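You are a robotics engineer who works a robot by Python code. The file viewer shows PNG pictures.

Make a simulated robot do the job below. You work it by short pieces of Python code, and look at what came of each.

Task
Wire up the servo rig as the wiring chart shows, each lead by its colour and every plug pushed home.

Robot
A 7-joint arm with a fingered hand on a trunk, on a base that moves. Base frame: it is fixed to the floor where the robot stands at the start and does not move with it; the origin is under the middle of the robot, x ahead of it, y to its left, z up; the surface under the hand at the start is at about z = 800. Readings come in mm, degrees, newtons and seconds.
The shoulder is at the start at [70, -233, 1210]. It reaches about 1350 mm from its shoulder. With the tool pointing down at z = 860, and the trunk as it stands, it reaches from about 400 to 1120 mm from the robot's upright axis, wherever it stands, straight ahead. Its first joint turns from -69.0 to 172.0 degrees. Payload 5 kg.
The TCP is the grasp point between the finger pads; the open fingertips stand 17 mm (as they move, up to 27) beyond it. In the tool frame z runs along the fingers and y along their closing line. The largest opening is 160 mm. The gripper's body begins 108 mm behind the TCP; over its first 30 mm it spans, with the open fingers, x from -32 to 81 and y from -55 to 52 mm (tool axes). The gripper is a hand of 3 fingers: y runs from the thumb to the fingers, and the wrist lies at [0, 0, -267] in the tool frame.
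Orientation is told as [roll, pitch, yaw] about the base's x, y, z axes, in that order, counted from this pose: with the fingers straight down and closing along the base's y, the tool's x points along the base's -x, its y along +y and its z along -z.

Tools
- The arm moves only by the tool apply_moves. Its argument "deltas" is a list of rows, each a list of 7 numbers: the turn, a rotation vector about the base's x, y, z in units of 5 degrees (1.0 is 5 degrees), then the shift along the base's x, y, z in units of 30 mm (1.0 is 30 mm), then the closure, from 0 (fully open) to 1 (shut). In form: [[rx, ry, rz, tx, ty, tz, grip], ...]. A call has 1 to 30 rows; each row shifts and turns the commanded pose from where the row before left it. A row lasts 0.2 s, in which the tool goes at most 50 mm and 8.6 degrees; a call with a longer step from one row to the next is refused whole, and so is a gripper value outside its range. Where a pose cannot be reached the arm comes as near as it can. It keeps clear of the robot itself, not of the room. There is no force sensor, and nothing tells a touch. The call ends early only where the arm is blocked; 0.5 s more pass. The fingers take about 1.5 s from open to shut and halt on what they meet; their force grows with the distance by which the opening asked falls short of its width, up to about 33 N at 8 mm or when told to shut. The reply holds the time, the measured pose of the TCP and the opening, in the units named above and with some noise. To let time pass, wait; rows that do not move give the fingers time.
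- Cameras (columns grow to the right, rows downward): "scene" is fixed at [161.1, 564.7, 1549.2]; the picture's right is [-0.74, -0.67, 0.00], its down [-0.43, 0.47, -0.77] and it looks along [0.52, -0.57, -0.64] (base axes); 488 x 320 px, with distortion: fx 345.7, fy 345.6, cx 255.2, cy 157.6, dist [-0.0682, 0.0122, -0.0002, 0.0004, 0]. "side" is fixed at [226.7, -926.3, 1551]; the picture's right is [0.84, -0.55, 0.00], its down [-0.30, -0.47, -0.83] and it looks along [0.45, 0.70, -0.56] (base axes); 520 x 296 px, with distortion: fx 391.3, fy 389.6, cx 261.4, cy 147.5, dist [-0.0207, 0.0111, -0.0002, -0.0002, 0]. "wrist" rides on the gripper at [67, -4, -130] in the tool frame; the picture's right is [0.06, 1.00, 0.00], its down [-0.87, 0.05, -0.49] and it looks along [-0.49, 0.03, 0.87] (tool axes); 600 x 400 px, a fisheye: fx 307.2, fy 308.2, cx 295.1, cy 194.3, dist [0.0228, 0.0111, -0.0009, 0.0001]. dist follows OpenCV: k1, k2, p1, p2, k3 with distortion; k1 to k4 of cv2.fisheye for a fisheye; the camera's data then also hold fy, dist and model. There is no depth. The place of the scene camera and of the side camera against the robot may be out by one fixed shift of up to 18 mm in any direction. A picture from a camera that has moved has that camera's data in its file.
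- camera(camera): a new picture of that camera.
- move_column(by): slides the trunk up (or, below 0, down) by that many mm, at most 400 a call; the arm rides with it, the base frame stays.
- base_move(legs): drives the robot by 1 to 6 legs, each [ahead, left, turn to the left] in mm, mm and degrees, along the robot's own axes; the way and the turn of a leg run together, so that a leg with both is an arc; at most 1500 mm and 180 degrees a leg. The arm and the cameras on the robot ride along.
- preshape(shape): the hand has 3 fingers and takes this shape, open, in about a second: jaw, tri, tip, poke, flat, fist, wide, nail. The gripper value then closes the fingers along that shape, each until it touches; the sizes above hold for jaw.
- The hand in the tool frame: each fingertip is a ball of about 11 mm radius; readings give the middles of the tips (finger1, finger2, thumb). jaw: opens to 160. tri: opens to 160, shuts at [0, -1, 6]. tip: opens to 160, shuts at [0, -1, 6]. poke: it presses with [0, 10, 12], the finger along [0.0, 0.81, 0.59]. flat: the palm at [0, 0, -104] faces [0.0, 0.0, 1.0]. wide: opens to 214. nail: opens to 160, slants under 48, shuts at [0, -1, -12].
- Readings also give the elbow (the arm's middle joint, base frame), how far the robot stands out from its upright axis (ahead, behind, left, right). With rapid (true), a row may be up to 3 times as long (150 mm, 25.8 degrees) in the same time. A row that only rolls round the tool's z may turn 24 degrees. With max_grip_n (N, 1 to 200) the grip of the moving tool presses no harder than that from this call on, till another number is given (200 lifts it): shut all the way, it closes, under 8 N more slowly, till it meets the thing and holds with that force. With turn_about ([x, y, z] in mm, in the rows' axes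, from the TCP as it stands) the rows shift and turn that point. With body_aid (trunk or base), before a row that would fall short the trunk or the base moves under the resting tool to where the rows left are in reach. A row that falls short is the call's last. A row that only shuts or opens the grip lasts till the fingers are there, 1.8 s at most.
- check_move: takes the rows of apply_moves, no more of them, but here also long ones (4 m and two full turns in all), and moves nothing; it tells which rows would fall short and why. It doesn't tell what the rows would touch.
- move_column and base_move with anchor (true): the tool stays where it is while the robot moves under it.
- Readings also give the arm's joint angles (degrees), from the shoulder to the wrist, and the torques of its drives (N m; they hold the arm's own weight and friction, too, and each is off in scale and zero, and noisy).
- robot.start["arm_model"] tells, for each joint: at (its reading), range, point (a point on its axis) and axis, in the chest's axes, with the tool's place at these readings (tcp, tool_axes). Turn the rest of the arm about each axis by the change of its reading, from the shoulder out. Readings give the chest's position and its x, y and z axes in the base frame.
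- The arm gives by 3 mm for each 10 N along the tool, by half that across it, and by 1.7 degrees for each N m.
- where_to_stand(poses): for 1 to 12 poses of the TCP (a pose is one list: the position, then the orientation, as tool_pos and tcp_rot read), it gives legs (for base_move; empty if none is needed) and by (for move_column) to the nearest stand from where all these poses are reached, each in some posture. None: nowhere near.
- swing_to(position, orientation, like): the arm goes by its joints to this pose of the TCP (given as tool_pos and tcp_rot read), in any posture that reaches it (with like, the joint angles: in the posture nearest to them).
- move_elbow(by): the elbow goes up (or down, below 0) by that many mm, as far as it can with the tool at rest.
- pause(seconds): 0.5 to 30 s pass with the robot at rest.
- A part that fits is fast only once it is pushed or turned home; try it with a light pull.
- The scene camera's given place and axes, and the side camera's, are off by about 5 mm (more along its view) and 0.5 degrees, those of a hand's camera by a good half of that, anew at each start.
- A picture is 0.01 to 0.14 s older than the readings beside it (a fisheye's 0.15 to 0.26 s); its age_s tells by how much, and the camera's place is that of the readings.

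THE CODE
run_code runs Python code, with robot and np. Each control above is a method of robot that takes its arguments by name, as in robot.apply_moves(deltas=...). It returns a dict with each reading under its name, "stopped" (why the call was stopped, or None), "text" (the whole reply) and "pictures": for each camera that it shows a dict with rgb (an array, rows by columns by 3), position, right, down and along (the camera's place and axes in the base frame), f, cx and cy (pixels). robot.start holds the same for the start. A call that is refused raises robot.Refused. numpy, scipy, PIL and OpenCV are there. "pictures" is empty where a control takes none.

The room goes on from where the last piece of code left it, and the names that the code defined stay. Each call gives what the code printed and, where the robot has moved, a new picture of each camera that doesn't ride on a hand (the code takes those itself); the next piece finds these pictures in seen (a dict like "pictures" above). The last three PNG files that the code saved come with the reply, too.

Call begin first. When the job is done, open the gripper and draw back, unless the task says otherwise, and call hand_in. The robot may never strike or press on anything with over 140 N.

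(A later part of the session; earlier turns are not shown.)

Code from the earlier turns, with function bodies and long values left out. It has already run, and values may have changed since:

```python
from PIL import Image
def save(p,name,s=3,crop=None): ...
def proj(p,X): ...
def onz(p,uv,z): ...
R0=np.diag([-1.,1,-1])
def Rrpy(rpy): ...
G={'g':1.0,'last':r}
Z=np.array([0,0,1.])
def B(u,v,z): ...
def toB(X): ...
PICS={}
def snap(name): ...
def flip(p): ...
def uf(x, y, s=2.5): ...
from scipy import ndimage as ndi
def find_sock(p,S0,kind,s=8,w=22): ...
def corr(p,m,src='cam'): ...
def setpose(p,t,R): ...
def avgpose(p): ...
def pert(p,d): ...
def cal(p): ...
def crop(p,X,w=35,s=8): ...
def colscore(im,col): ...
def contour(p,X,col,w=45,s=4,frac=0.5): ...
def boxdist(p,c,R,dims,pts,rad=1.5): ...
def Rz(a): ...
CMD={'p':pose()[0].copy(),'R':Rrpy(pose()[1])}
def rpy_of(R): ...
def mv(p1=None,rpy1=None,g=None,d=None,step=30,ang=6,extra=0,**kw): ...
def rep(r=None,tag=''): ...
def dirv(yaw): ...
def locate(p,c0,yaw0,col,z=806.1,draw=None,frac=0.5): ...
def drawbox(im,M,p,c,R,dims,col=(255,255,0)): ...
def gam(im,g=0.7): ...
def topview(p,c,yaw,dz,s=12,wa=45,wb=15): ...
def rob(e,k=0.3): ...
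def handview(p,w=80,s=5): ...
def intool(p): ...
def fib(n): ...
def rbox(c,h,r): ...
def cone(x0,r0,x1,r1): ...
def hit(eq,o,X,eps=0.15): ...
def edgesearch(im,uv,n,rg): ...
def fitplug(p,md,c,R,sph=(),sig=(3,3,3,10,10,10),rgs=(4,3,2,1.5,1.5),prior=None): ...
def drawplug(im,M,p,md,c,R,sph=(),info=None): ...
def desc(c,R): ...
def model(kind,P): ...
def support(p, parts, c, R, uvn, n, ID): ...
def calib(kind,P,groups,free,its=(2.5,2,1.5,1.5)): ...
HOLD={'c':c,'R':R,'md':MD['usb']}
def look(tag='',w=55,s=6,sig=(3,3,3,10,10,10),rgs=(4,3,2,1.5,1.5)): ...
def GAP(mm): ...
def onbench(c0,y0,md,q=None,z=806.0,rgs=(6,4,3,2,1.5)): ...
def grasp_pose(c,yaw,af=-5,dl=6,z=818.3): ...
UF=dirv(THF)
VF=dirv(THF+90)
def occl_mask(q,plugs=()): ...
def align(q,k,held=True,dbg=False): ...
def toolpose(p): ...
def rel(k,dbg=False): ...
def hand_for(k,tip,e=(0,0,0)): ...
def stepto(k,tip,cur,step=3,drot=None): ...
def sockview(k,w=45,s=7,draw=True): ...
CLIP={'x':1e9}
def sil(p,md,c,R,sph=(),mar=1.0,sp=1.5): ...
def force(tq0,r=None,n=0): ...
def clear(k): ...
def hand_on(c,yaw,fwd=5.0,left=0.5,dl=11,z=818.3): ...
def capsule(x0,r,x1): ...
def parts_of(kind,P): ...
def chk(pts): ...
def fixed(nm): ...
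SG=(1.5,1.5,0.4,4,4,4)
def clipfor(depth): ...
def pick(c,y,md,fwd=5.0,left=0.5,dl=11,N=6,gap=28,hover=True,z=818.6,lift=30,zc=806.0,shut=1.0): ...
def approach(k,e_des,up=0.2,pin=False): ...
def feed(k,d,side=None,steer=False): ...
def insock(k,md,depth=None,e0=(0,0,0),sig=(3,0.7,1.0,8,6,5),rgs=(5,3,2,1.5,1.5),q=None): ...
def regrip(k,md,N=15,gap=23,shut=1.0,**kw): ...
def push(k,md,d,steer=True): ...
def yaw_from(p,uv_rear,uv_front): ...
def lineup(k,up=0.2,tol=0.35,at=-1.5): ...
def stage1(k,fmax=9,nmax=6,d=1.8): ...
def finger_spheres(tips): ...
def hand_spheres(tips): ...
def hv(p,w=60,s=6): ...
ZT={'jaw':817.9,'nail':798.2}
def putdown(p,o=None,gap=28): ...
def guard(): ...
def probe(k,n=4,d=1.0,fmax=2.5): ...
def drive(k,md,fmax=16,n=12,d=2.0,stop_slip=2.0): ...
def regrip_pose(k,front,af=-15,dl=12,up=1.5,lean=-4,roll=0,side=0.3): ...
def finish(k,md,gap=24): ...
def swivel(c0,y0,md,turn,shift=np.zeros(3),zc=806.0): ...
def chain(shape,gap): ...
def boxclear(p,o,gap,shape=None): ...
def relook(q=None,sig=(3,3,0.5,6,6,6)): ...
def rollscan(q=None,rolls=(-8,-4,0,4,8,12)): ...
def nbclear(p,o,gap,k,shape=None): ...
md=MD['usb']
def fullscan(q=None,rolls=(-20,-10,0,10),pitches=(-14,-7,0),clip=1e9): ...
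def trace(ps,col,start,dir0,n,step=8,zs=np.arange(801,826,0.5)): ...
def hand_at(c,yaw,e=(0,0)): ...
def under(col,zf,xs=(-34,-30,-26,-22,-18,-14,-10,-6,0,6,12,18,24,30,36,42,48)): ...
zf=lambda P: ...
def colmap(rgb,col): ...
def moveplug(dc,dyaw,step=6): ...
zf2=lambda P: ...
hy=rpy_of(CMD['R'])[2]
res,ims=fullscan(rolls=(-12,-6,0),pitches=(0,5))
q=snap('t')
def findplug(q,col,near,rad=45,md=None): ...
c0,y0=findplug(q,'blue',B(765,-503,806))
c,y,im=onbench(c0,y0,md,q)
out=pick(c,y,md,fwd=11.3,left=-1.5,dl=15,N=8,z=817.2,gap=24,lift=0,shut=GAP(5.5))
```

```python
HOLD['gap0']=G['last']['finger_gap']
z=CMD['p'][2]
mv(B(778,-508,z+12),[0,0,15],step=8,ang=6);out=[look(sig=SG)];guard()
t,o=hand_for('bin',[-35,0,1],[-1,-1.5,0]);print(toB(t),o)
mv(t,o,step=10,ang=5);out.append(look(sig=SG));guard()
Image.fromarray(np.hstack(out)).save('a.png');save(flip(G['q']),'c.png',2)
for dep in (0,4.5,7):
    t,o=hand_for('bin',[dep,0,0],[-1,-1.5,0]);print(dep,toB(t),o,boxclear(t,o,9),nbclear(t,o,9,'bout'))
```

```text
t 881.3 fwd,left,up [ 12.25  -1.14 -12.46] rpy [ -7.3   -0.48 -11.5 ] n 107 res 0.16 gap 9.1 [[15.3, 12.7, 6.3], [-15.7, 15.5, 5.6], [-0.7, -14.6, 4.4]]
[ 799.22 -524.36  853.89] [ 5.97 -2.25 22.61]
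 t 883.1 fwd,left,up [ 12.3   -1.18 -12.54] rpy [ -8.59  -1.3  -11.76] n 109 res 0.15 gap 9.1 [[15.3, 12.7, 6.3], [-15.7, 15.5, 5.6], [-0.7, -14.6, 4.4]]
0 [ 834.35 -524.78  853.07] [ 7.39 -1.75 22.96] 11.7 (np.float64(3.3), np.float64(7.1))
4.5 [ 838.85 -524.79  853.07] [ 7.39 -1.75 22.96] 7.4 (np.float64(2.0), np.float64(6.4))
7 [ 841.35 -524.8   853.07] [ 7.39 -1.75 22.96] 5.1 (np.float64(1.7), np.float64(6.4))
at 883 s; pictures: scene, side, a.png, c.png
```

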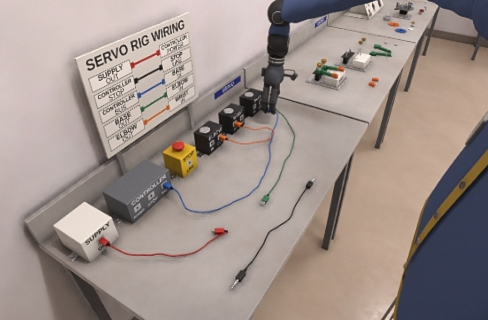

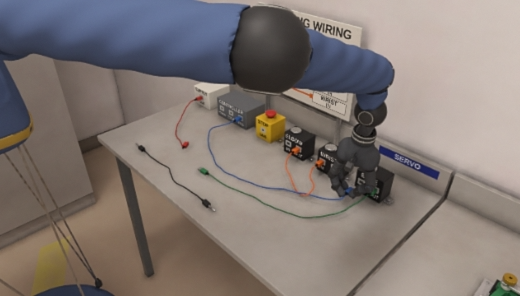

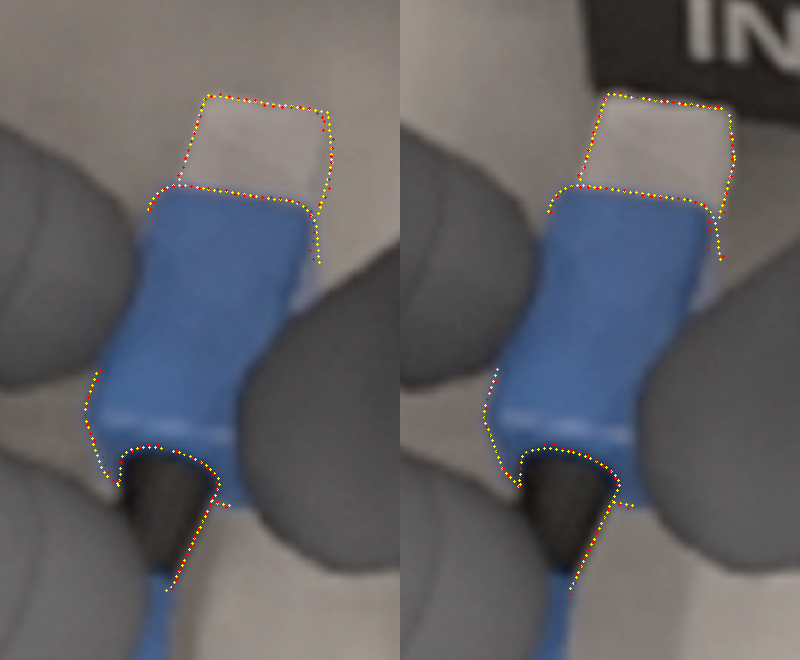

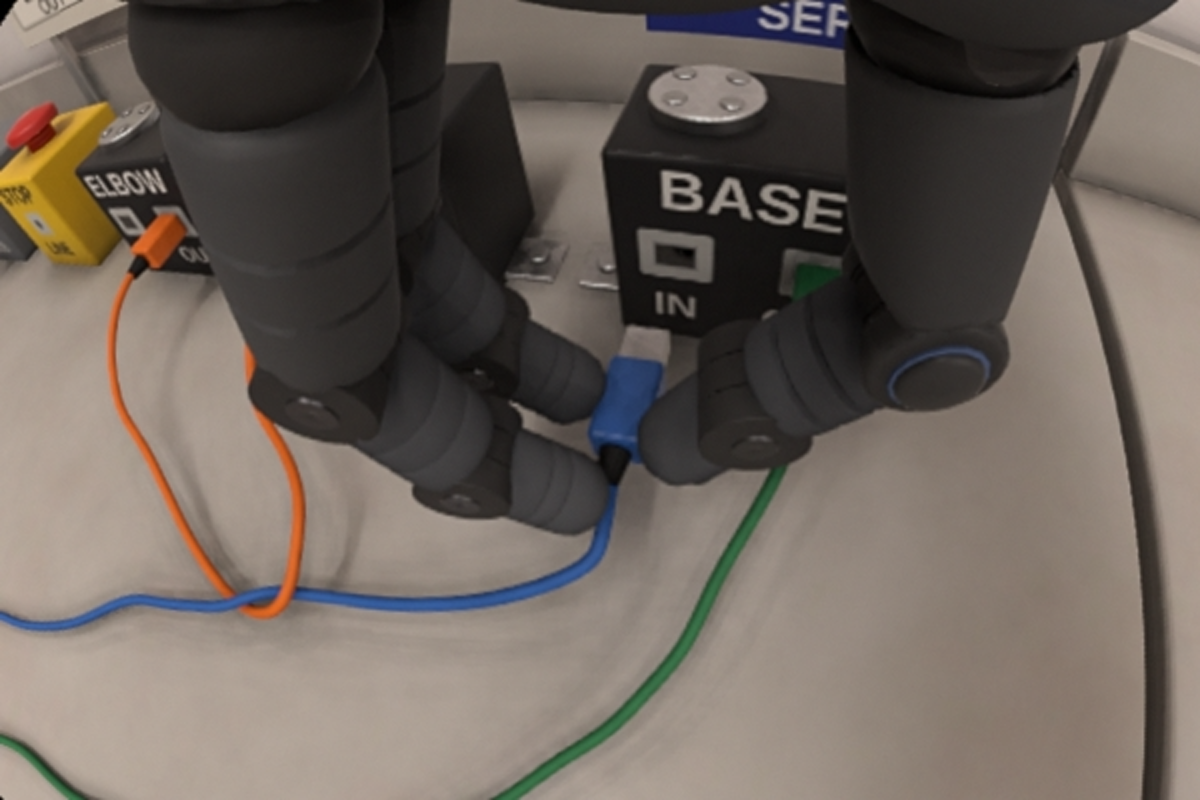

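```python
k='bin';ed=[-1.2,-0.7,0];out=[]
t,o=hand_for(k,[-13,0,0.1],ed);mv(t,o,step=8,ang=4);out.append(look(sig=(1,1,0.3,2,2,2),rgs=(2,1.5,1.5))[:630]);tip,e=rel(k);guard()
H0=(HOLD['c'].copy(),HOLD['R'].copy())
stepto(k,[-2.5,0,0.1],tip,drot=rpy_of(Rrpy(ed)@Rrpy(e).T)*0.6,step=5);CLIP['x']=13.2
look(sig=(1,1,0.2,1.5,1.5,1.5),rgs=(2,1.5,1.5));tip,e=rel(k);out.append(sockview(k));guard()
tq=[G['last']['joint torques']]
stepto(k,[-1.5,0,0.1],tip);look(sig=(1,1,0.2,1.5,1.5,1.5),rgs=(2,1.5,1.5));tip,e=rel(k);out.append(sockview(k));tq.append(G['last']['joint torques'])
G['tq0']=np.mean(tq,0);G['tip']=tip;G['e']=e
Image.fromarray(np.hstack(out)).save('a.png')
```

```text
t 884.8 fwd,left,up [ 12.37  -1.09 -12.55] rpy [ -7.54  -1.24 -11.45] n 105 res 0.16 gap 9.1 [[15.3, 12.7, 6.3], [-15.7, 15.5, 5.6], [-0.7, -14.6, 4.4]]
   tip(fwd,left,up) [-12.3   -0.53  -0.38] rpy [-0.45 -1.    0.46] | hand-cmd [ 0.59 -0.8  -0.67] al [-0.54 -0.05  0.04] 0.17 18113 tq [39.05, 3.77, 18.3, -6.42, 1.15, 0.68, -0.88]
 t 886.2 fwd,left,up [ 12.35  -1.02 -12.57] rpy [ -6.76  -1.03 -11.24] n 72 res 0.15 gap 9.1 [[15.3, 12.7, 6.3], [-15.7, 15.5, 5.6], [-0.7, -14.6, 4.4]]
   tip(fwd,left,up) [-2.75  0.5  -0.43] rpy [-0.1  -0.76  0.34] | hand-cmd [ 0.34 -0.41 -1.19] al [-0.74  0.02  0.51] 0.16 12782 tq [39.79, 4.62, 18.95, -5.97, 0.96, 0.58, -0.77]
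 t 887.3 fwd,left,up [ 12.34  -1.02 -12.56] rpy [ -6.81  -0.87 -11.25] n 73 res 0.18 gap 9.1 [[15.3, 12.7, 6.3], [-15.7, 15.5, 5.6], [-0.7, -14.6, 4.4]]
   tip(fwd,left,up) [-1.8   0.04  0.64] rpy [-0.11 -0.56  0.32] | hand-cmd [ 0.05 -0.36 -0.56] al [-0.37 -0.2   0.04] 0.16 11871 tq [39.97, 4.19, 18.65, -7.02, 1.08, 0.62, -0.87]
at 887 s; pictures: scene, side, a.png
```

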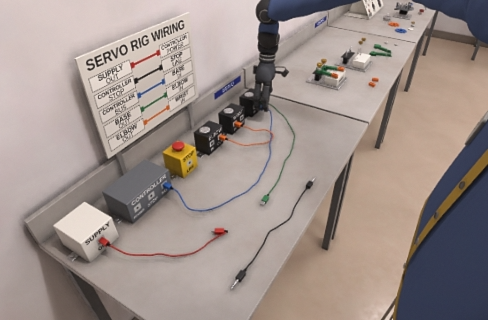

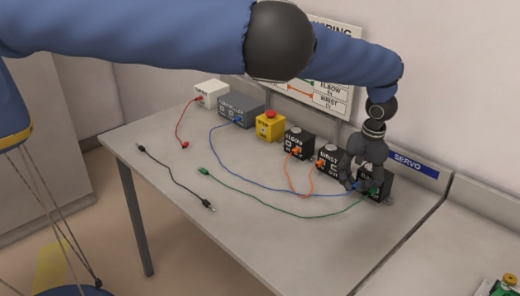

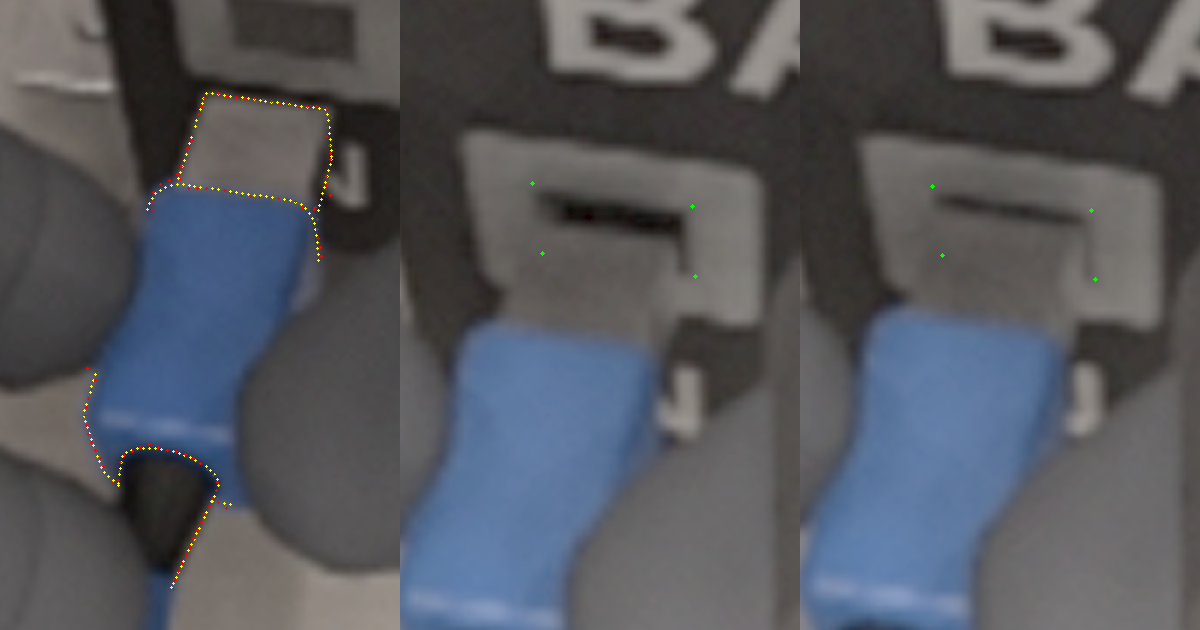

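```python
out=[feed(k,1.3,side=[0,-0.45])];guard()
if abs(G['tip'][1])<0.45 and abs(G['tip'][2])<0.55:
    out+=probe(k,n=2,d=1.1,fmax=2.2)
Image.fromarray(np.hstack(out)).save('a.png')
```

```text
t 888.2 fwd,left,up [ 12.3   -1.09 -12.55] rpy [ -7.2   -0.83 -11.29] n 73 res 0.17 gap 9.1 [[15.3, 12.7, 6.3], [-14.9, 16.3, 6.9], [-0.7, -14.6, 4.4]]
   tip(fwd,left,up) [-0.52 -0.44  0.43] rpy [-0.52 -0.56  0.3 ] | hand-cmd [ 0.05 -0.75 -0.33] al [-0.18  0.46  0.39] 0.18 12160 tq [39.99, 4.37, 17.75, -6.98, 0.91, 0.74, -0.8]
   F [-0.41  0.27 -0.16] finger,thumb [-25.67 -33.32]
 t 889.9 fwd,left,up [ 12.46  -0.93 -12.58] rpy [ -7.28  -1.63 -10.67] n 73 res 0.14 gap 9.1 [[15.3, 12.7, 6.3], [-14.9, 16.3, 6.9], [-0.7, -14.6, 4.4]]
   tip(fwd,left,up) [ 0.23 -0.23 -0.37] rpy [-0.65 -1.43  0.87] | hand-cmd [-0.41 -0.97 -1.5 ] al [-0.94  0.36 -0.21] 0.17 11618 tq [40.61, 4.82, 18.32, -6.35, 0.92, 0.58, -0.66]
   F [-0.28 -0.22  0.62] finger,thumb [-25.05 -32.67]
 t 890.8 fwd,left,up [ 12.35  -0.82 -12.63] rpy [ -7.98  -1.36 -10.08] n 73 res 0.15 gap 9.1 [[15.3, 12.7, 6.3], [-14.9, 16.3, 6.9], [-0.7, -14.6, 4.4]]
   tip(fwd,left,up) [ 0.58  0.04 -0.47] rpy [-1.34 -1.24  1.5 ] | hand-cmd [-1.03 -1.07 -1.47] al [-0.94  0.34 -0.18] 0.17 11454 tq [40.4, 4.2, 18.08, -6.77, 1.03, 0.52, -0.77]
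   F [ 0.09 -0.29 -0.04] finger,thumb [-24.57 -32.19]
at 891 s; pictures: scene, side, a.png
```

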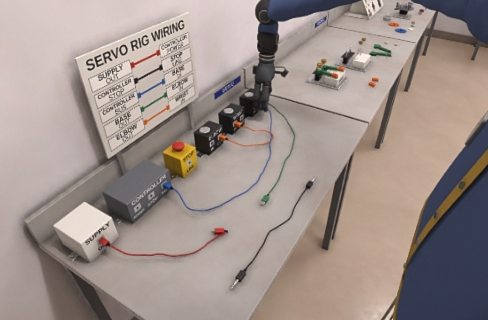

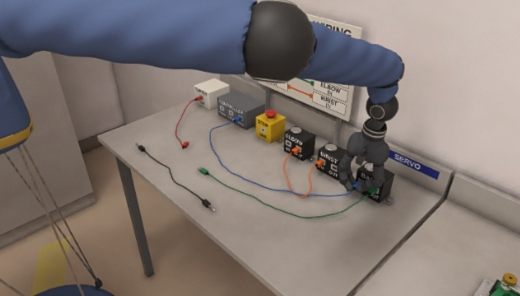

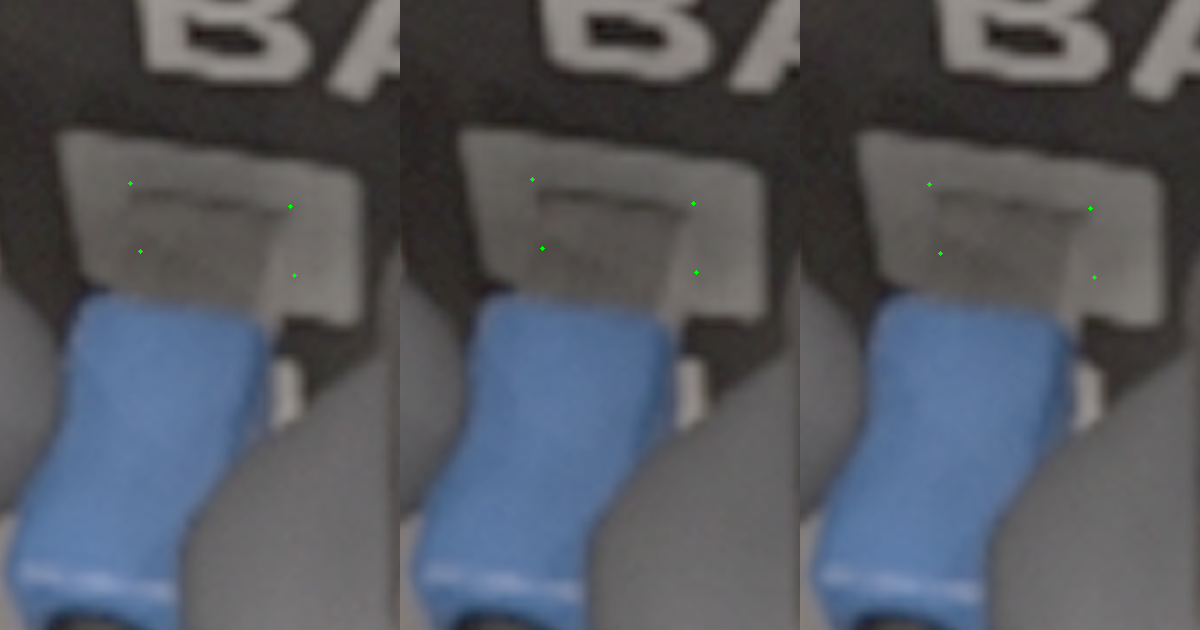

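```python
out=[feed(k,1.3,side=[0.4,0.4])];guard()
if G['tip'][0]>1.1 and G['F'][0]<2.5: out.append(feed(k,1.3));guard()
Image.fromarray(np.hstack(out)).save('a.png')
```

```text
t 891.9 fwd,left,up [ 12.12  -1.   -12.56] rpy [ -8.36  -1.5  -10.81] n 74 res 0.12 gap 9.1 [[15.3, 12.7, 6.3], [-14.9, 16.3, 6.9], [-0.7, -14.6, 4.4]]
   tip(fwd,left,up) [1.33 0.11 0.27] rpy [-1.67 -1.15  0.75] | hand-cmd [-1.37 -0.86 -1.11] al [-0.4   0.2   0.05] 0.17 10846 tq [41.04, 2.71, 19.0, -6.43, 1.64, 0.48, -0.79]
   F [ 1.78  0.12 -0.45] finger,thumb [-23.61 -31.24]
 t 892.8 fwd,left,up [ 11.92  -0.98 -12.52] rpy [ -8.42  -0.89 -10.96] n 72 res 0.13 gap 9.1 [[15.3, 12.7, 6.3], [-14.9, 16.3, 6.9], [-0.7, -14.6, 4.4]]
   tip(fwd,left,up) [ 1.97  0.21 -0.13] rpy [-1.76 -0.59  0.63] | hand-cmd [-1.85 -0.66 -1.33] al [-0.04  0.1   0.38] 0.17 10851 tq [41.43, 2.4, 19.72, -6.25, 1.97, 0.49, -0.78]
   F [ 2.66  0.36 -0.38] finger,thumb [-22.78 -30.43]
at 893 s; pictures: scene, side, a.png
```

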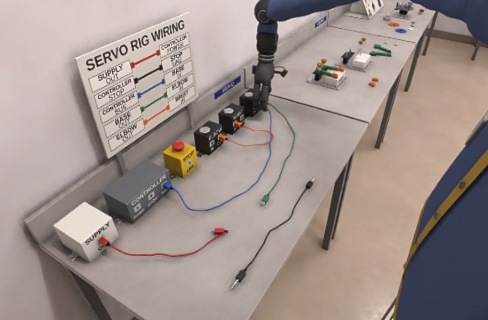

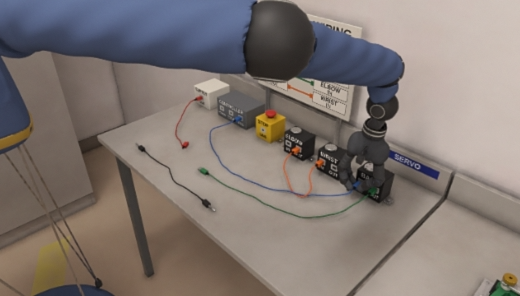

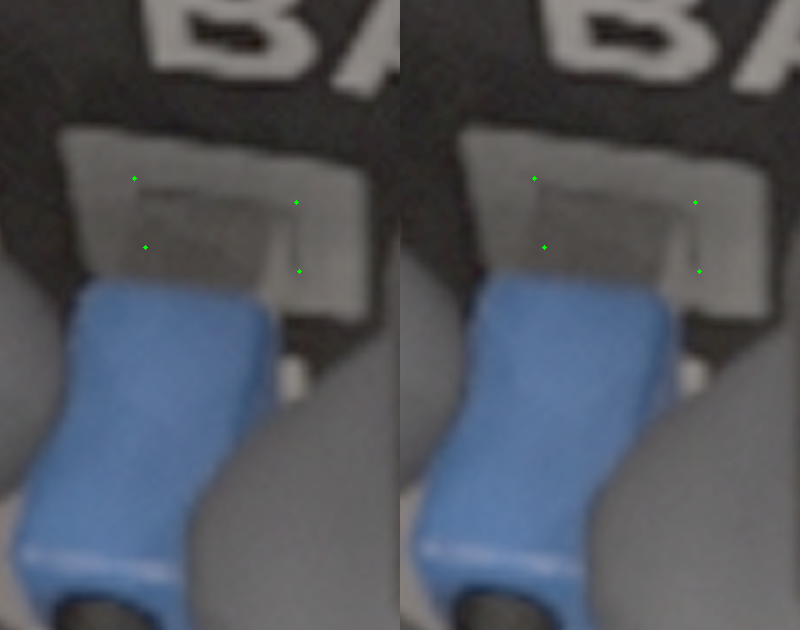

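```python
mv(d=UF*4.0,step=4);G['depth']=4.5
out=[insock(k,md,4.5,G['e'])]
Image.fromarray(np.hstack(out)).save('a.png')
print(boxclear(G['t'],rpy_of(G['Rt']@R0),9),nbclear(G['t'],rpy_of(G['Rt']@R0),9,'bout'))
```

```text
in bin depth 5.24 front -5.91 [ 0.12 -0.03] rpy [-2.71 -0.55  0.68] n 73 res 0.13 h-c [-2.12 -0.65 -1.58] gap 9.0 F [ 5.1  0.4 -0.3] tips [[-19.1, 16.7, 6.9], [-26.7, -16.5, 5.7]]
5.9 (np.float64(2.3), np.float64(6.8))
at 894 s; pictures: scene, side, a.png
```

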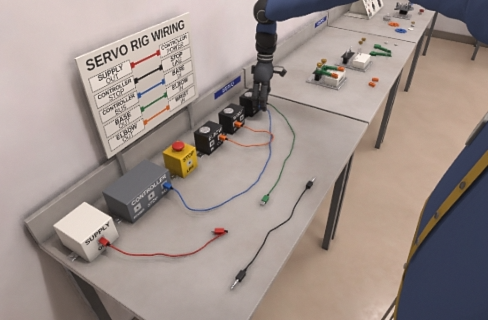

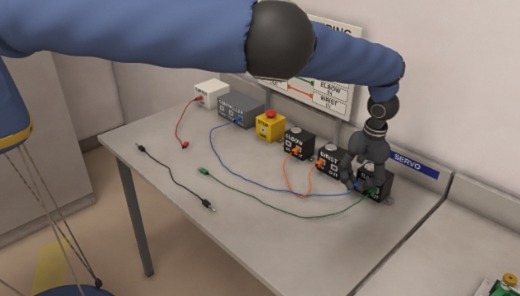

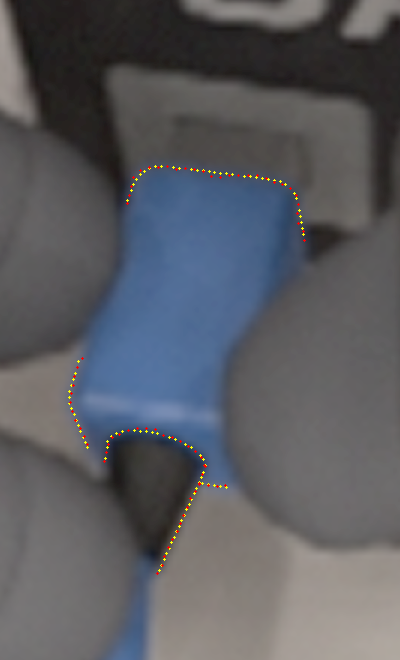

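```python
for kw in (dict(af=-15.5,up=1.5,roll=0),dict(af=-15.5,up=1.5,roll=-2),dict(af=-15.5,up=2.5,roll=-2)):
    for fr,gap in ((G['front'],18),(0,9)):
        t,o=regrip_pose(k,fr,**kw);print(kw,fr,gap,boxclear(t,o,gap),nbclear(t,o,gap,'bout'))
mv(d=-UF*1.2)
out=regrip(k,md,N=14,gap=17.5,af=-15.5,up=2.0,roll=-2)
Image.fromarray(np.hstack(out)).save('a.png');save(flip(G['q']),'c.png',2)
```

```text
{'af': -15.5, 'up': 1.5, 'roll': 0} -5.90949579976174 18 10.7 (np.float64(0.0), np.float64(4.3))
{'af': -15.5, 'up': 1.5, 'roll': 0} 0 9 4.9 (np.float64(2.9), np.float64(7.8))
{'af': -15.5, 'up': 1.5, 'roll': -2} -5.90949579976174 18 11.1 (np.float64(1.0), np.float64(5.3))
{'af': -15.5, 'up': 1.5, 'roll': -2} 0 9 4.9 (np.float64(3.8), np.float64(8.7))
{'af': -15.5, 'up': 2.5, 'roll': -2} -5.90949579976174 18 11.4 (np.float64(1.6), np.float64(5.9))
{'af': -15.5, 'up': 2.5, 'roll': -2} 0 9 4.9 (np.float64(4.4), np.float64(9.2))
in bin depth 5.07 front -6.08 [0.18 0.04] rpy [-1.26 -0.79  0.9 ] n 126 res 0.19 h-c [-0.15 -0.72 -1.32] gap 17.1 F [-0.7 -0.3  0.6] tips [[-18.8, 19.7, 8.6], [-25.5, -21.7, 4.4]]
in bin depth 4.90 front -6.25 [ 0.04 -0.  ] rpy [-2.53 -0.24  0.64] n 135 res 0.19 h-c [-0.35  0.12 -1.07] gap 18.0 F [ 0.  -0.2 -0.1] tips [[-22.6, 22.0, 1.3], [-29.6, -21.2, 3.4]]
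in bin depth 4.91 front -6.24 [ 0.08 -0.07] rpy [-2.38 -0.14  0.85] n 133 res 0.15 h-c [-0.12 -0.59 -2.  ] gap 18.0 F [ 0.1 -0.7 -1.4] tips [[-22.4, 20.5, 0.1], [-29.3, -22.8, 2.2]]
in bin depth 3.69 front -7.46 [-0.82 -0.01] rpy [-6.03  5.48  0.74] n 80 res 0.30 h-c [-0.39 -0.87 -2.25] gap 5.8 F [1.4 1.2 0.8] tips [[-21.3, 13.6, 0.0], [-29.9, -20.2, 1.5]]
at 903 s; pictures: scene, side, a.png, c.png
```

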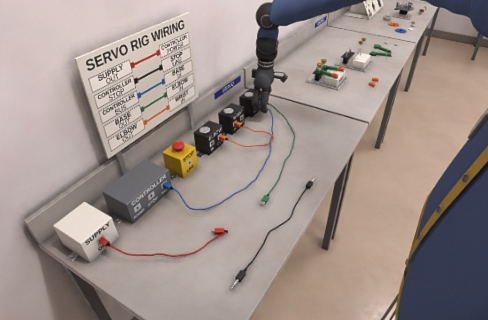

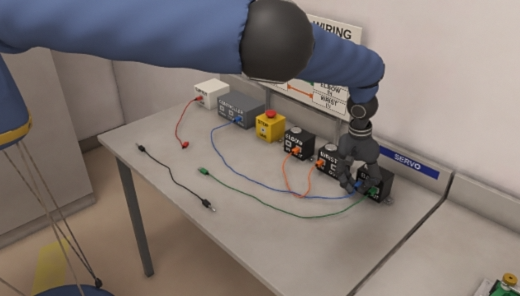

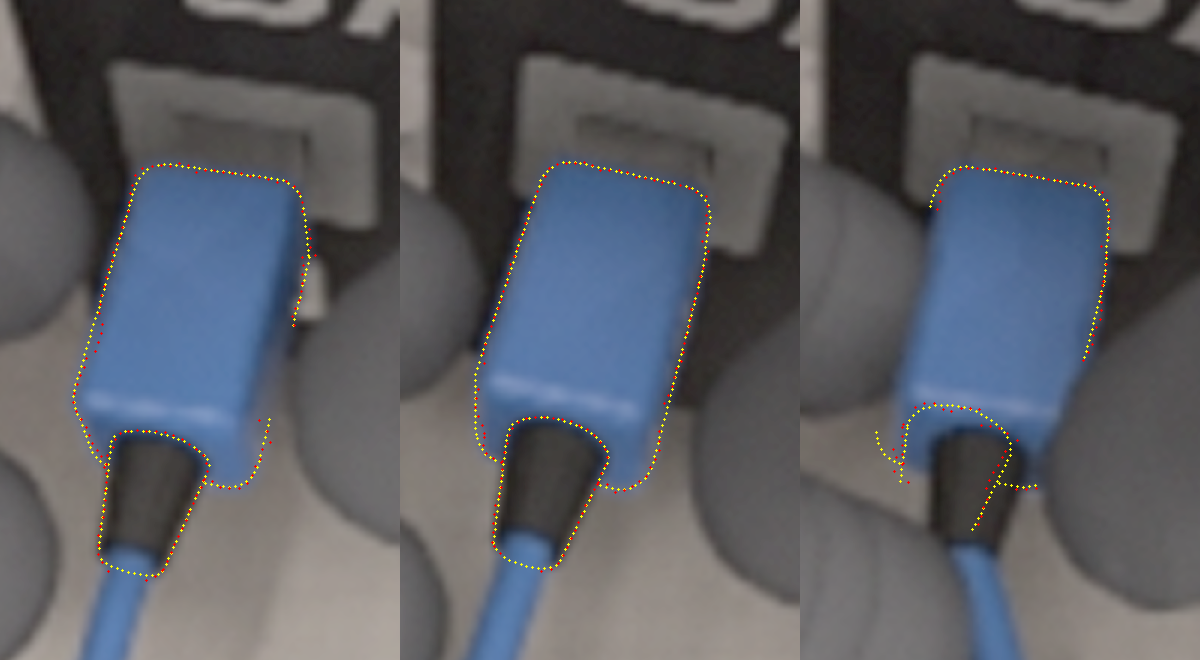

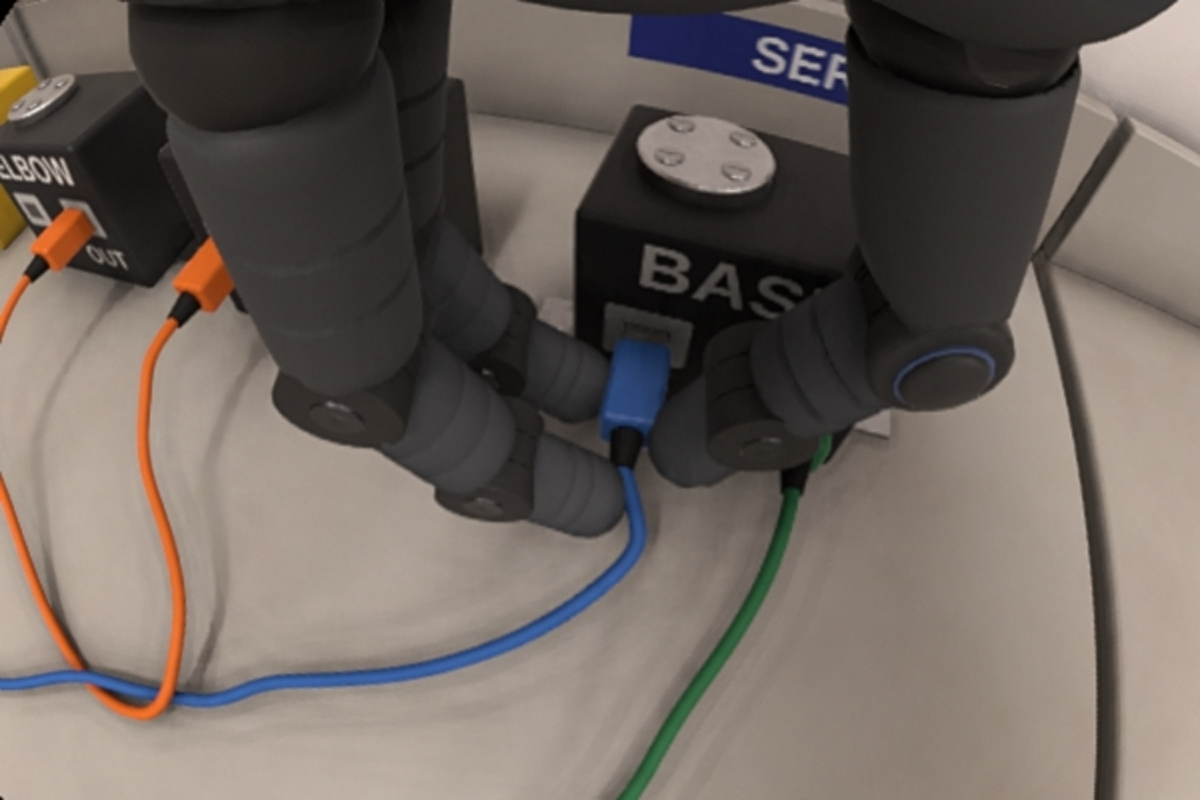

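```python
out=[insock(k,md,4.9,(-2,0,7),q=G['q'])]
mv(d=VF*min(2.5,G['e'][2]*0.4)+Z*0.4);out.append(insock(k,md,None,G['e']*[1,1,0.5]))
if G['depth']>3.5 and abs(G['e'][2])<6:
    out+=drive(k,md,fmax=19,stop_slip=2.5)[-2:]
Image.fromarray(np.hstack(out)).save('a.png')
```

```text
in bin depth 4.98 front -6.16 [-0.11 -0.04] rpy [-3.88 -0.19  5.24] n 85 res 0.13 h-c [-0.43 -0.88 -2.22] gap 5.8 F [1.4 1.2 0.8] tips [[-21.4, 13.6, 0.1], [-29.9, -20.2, 1.5]]
in bin depth 5.33 front -5.81 [ 0.21 -0.03] rpy [-1.28  1.49  2.25] n 87 res 0.14 h-c [-0.58 -1.01 -1.57] gap 5.8 F [2.  2.3 1.1] tips [[-21.0, 16.2, 2.4], [-30.1, -18.2, 2.5]]
in bin depth 5.68 front -5.47 [0.21 0.  ] rpy [-2.62  1.72  1.74] n 85 res 0.15 h-c [-0.43 -0.78 -1.48] gap 6.0 F [2.4 1.3 0.4] tips [[-20.9, 16.5, 2.5], [-29.9, -18.0, 2.6]]
in bin depth 6.01 front -5.14 [0.16 0.02] rpy [-1.82  1.61  1.91] n 85 res 0.15 h-c [-1.72 -1.58 -1.5 ] gap 6.0 F [3.6 1.5 0.2] tips [[-20.2, 16.3, 2.0], [-29.2, -18.2, 2.2]]
in bin depth 6.63 front -4.52 [0.22 0.02] rpy [-1.82 -0.15  0.73] n 84 res 0.15 h-c [-3.26 -1.54 -1.47] gap 6.0 F [ 8.2  1.8 -1. ] tips [[-19.6, 16.1, 0.8], [-28.8, -17.5, 1.8]]
in bin depth 8.96 front -2.19 [0.19 0.02] rpy [-1.06 -0.61 -0.17] n 84 res 0.19 h-c [-2.55 -1.31 -2.2 ] gap 6.1 F [8.6 2.2 0.2] tips [[-16.9, 16.6, 0.1], [-26.1, -17.0, 1.1]]
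in bin depth 9.43 front -1.72 [ 0.37 -0.05] rpy [-0.79  1.52 -0.65] n 83 res 0.18 h-c [-3.44 -0.72 -2.21] gap 6.1 F [8.5 2.7 0.7] tips [[-15.7, 17.1, 0.2], [-25.0, -16.5, 1.2]]
in bin depth 11.33 front 0.18 [0.28 0.08] rpy [-0.26 -0.23 -0.3 ] n 84 res 0.14 h-c [-4.1  -0.9  -1.57] gap 6.1 F [11.4  1.9  1.2] tips [[-14.4, 16.7, 0.5], [-23.6, -16.9, 1.5]]
in bin depth 11.45 front 0.30 [ 0.25 -0.  ] rpy [-1.54 -0.09  0.46] n 75 res 0.13 h-c [-5.5 -1.5 -2.1] gap 6.1 F [15.4 -0.1 -0. ] tips [[-14.3, 16.1, 0.7], [-23.5, -15.8, 0.9]]
in bin depth 11.40 front 0.25 [0.23 0.02] rpy [-1.03 -0.2   0.45] n 78 res 0.17 h-c [-7.24 -1.79 -2.3 ] gap 6.1 F [20.   0.2 -0.7] tips [[-14.0, 15.9, 0.5], [-23.3, -16.0, 0.7]]
stop: slip 2.0 home 3
at 925 s; pictures: scene, side, a.png
```

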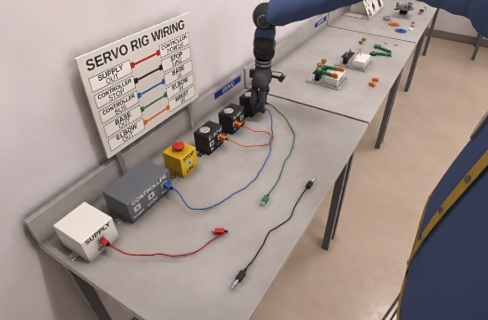

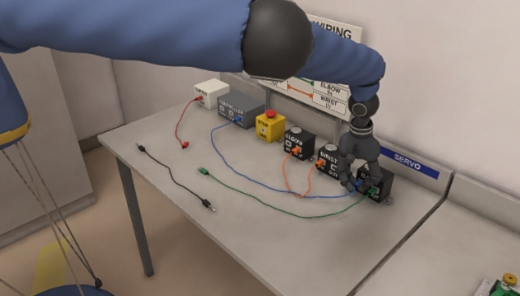

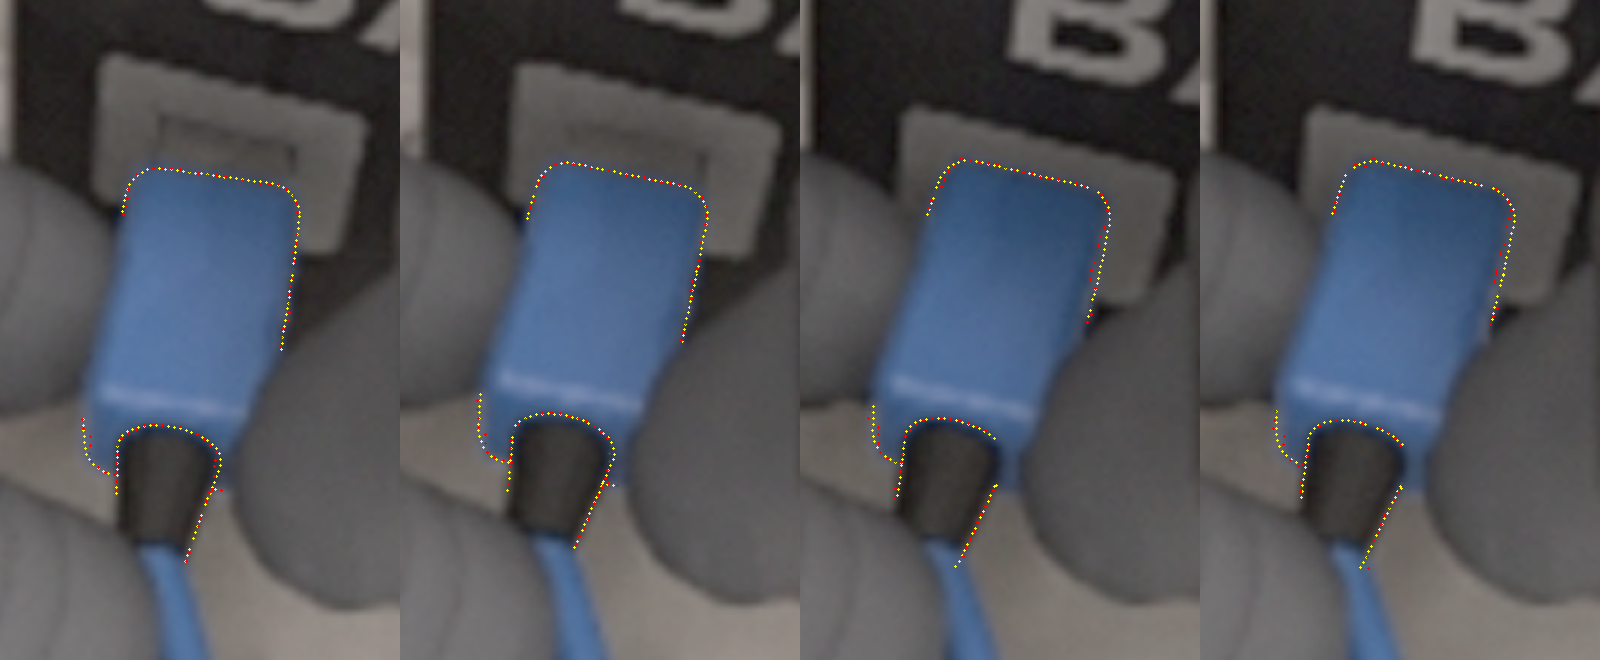

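```python
out=finish(k,md,gap=18)
Image.fromarray(np.hstack(out)).save('a.png')
mv(B(700,-300,960),[0,0,11],GAP(110),ang=8)
mv(B(600,-80,1020),[0,0,11],ang=8)
q=snap('ov4');save(flip(q),'b.png',2.5)
```

```text
in bin depth 11.59 front 0.44 [ 0.28 -0.04] rpy [-0.91 -0.8  -0.05] n 77 res 0.11 h-c [-2.66 -1.39 -2.26] gap 6.1 F [9.  2.  0.1] tips [[-14.5, 16.4, 0.6], [-23.6, -15.6, 0.7]]
in bin depth 11.48 front 0.33 [0.36 0.01] rpy [-1.36  0.13 -0.27] n 77 res 0.16 h-c [ 0.01 -1.13 -1.5 ] gap 6.0 F [-0.4  2.6  2.8] tips [[-15.2, 15.9, 1.9], [-24.4, -15.3, 1.5]]
in bin depth 11.44 front 0.29 [0.31 0.05] rpy [-1.16  0.36 -0.75] n 86 res 0.17 h-c [ 0.38 -0.83 -0.97] gap 6.1 F [-3.1  3.2  3.5] tips [[-15.6, 16.2, 2.4], [-24.1, -17.0, 2.0]]
in bin depth 11.38 front 0.23 [0.24 0.14] rpy [-1.41 -0.02 -0.42] n 122 res 0.21 h-c [-0.62 -0.12 -0.54] gap 19.6 F [-0.2 -0.   0.8] tips [[-18.9, 25.5, 0.9], [-24.5, -18.7, 2.9]]
in bin depth 11.46 front 0.32 [0.12 0.04] rpy [-2.65  0.27 -0.71] n 100 res 0.19 h-c [ 1.07  0.08 -0.94] gap 19.6 F [-0.1  0.2  0.9] tips [[-23.2, 25.7, 30.6], [-28.8, -18.5, 32.5]]
at 938 s; pictures: scene, side, a.png, b.png
```

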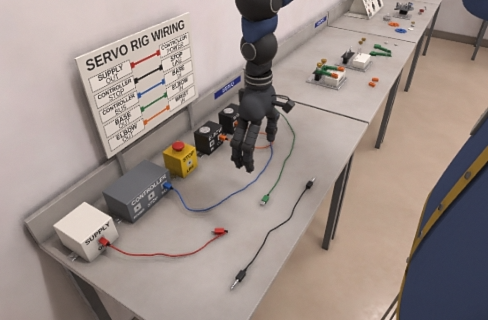

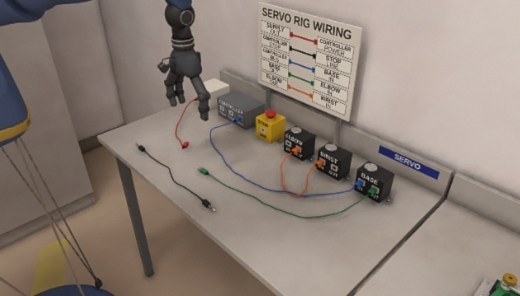

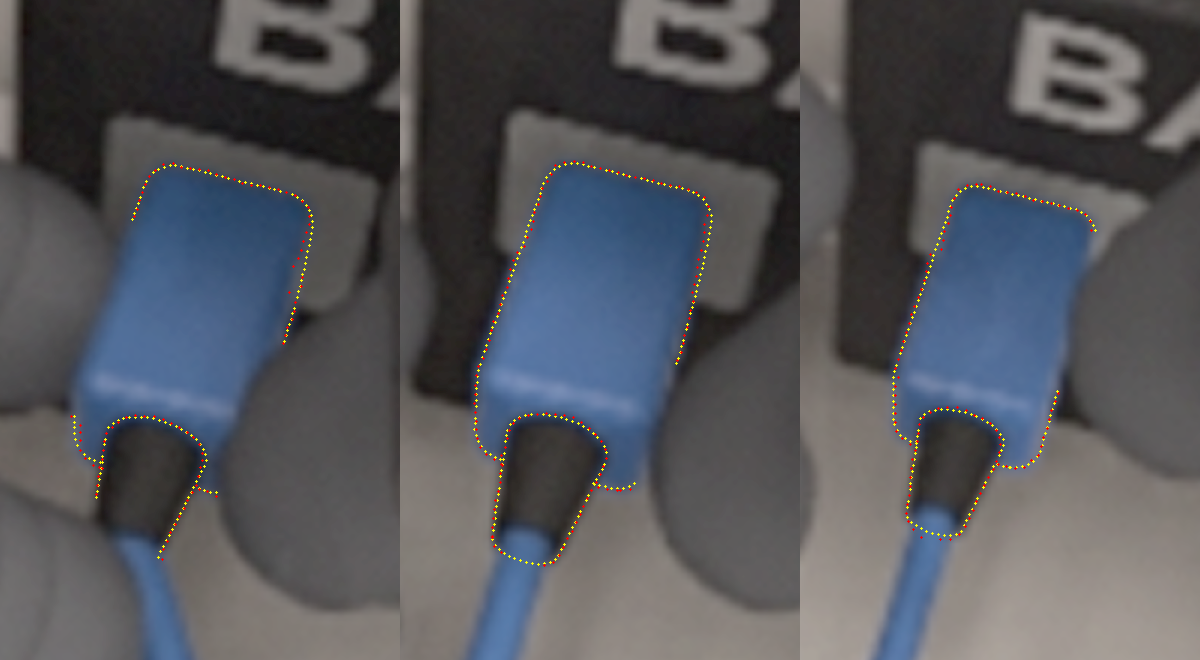

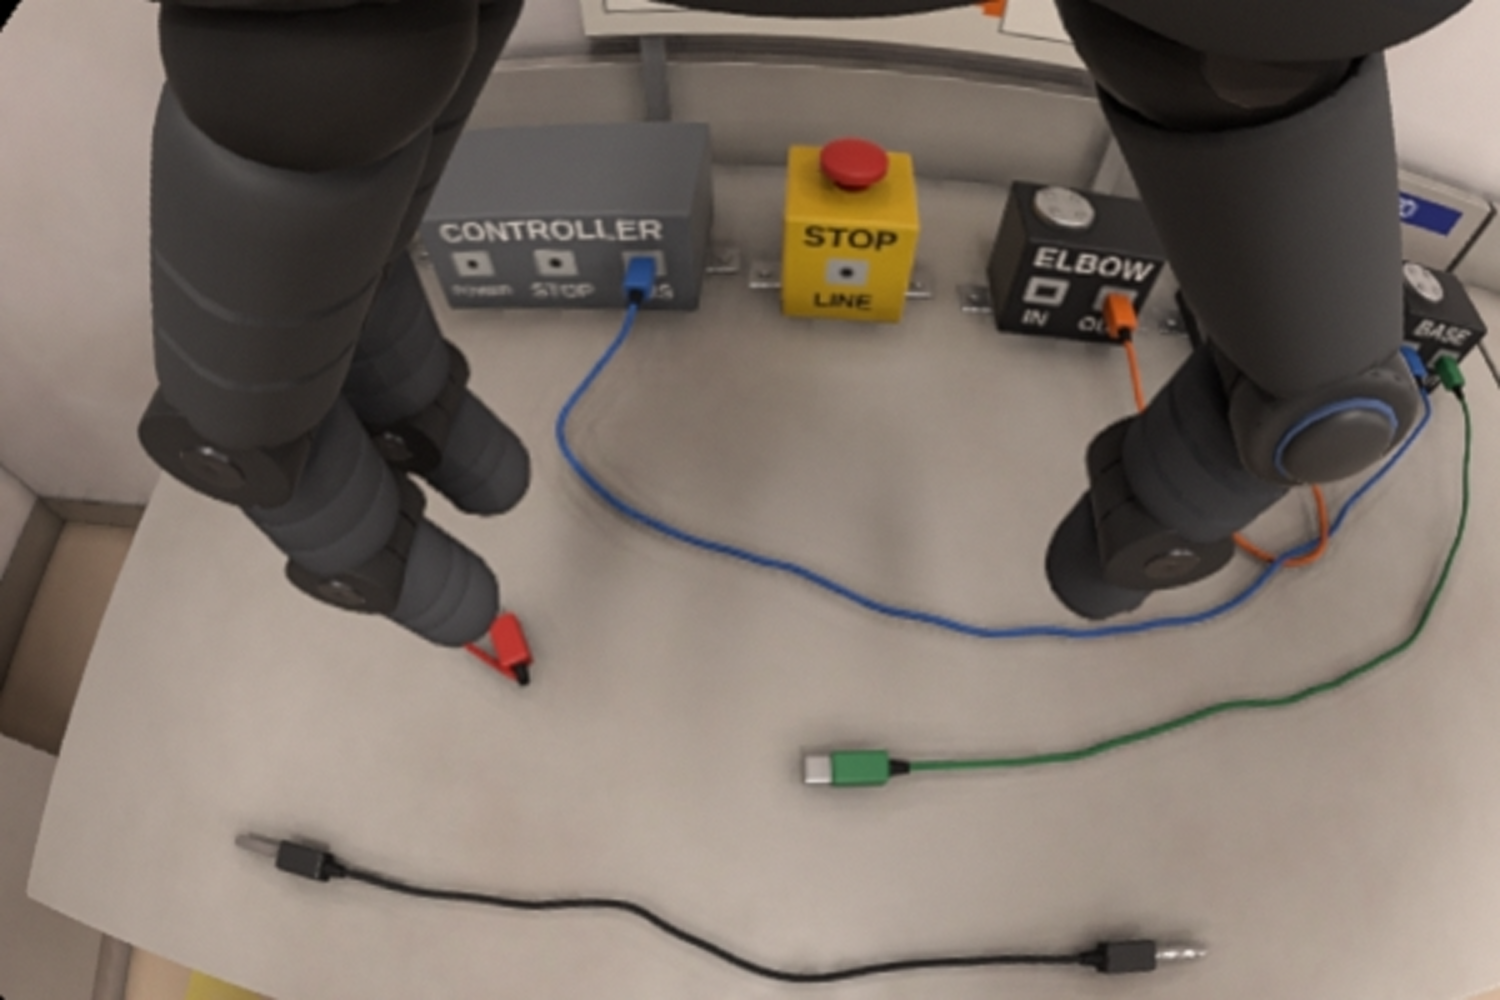

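```python
p=cal(PICS['ov4']);c0=onz(p,[uf(860,768)],807)[0];y0=yaw_from(p,uf(905,767),uf(806,769));c0[2]=806;print(toB(c0),y0)
gp,go=hand_on(c0,y0,11.5,-1.5,15,ZT['jaw'])
ok=chk([(gp+[0,0,90],[0,0,70]),(gp+[0,0,30],go),(gp,go),(B(680,-170,840),[0,0,70]),(B(780,-230,850),[0,0,23])])
if ok:
    mv(gp+[0,0,90],[0,0,70],GAP(40),ang=8);mv(gp+[0,0,30],go,GAP(25),ang=8)
    q=snap('t');c0,y0=findplug(q,'green',c0);c,y,im=onbench(c0,y0,md,q);HOLD['gap0']=None
    out=pick(c,y,md,fwd=11.8,left=-1.7,dl=15,N=8,z=817.0,gap=24,lift=0,shut=GAP(5.5),hover=False)
    mv(d=[0,0,7],step=4);out.append(look('up',sig=(2,2,0.7,8,8,8)))
    robot.pause(seconds=2);out.append(look('up',sig=(2,2,0.7,8,8,8)))
    Image.fromarray(np.hstack(out)).save('a.png')
```

```text
[ 598.86 -121.5   806.  ] 104.63561359859341
every row is in reach
found [ 598.44 -121.26  806.  ] 106.1
bench plug [ 598.61 -121.22  805.97] [  0.22  -0.2  104.91] n 146 res 0.19
bench plug [ 598.49 -121.24  805.99] [  0.21  -0.22 104.93] n 147 res 0.2
bench plug [ 599.39 -120.91  806.03] [ -0.02  -0.39 104.97] n 165 res 0.17
bench plug [ 599.3  -120.99  806.02] [  0.2   -0.16 105.  ] n 168 res 0.17
before closing fwd,left,up [ 11.93  -1.99 -12.36] rpy [  0.13   0.44 -15.1 ] z 818.3
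closed t 948.5 fwd,left,up [ 12.43  -1.33 -12.24] rpy [ -1.53  -0.17 -16.16] n 103 res 0.19 gap 8.8 [[14.7, 13.4, 6.2], [-14.4, 14.9, 6.1], [0.5, -14.7, 4.4]]
up t 949.7 fwd,left,up [ 12.11  -1.08 -12.15] rpy [ -5.18   0.46 -15.95] n 98 res 0.16 gap 8.4 [[14.7, 13.4, 6.2], [-15.1, 14.7, 7.1], [0.5, -14.7, 4.4]]
up t 952.2 fwd,left,up [ 12.06  -1.09 -12.08] rpy [ -4.41   0.61 -15.84] n 102 res 0.16 gap 8.4 [[14.7, 13.4, 6.2], [-15.1, 14.7, 7.1], [0.5, -14.7, 4.4]]
at 952 s; pictures: scene, side, a.png
```

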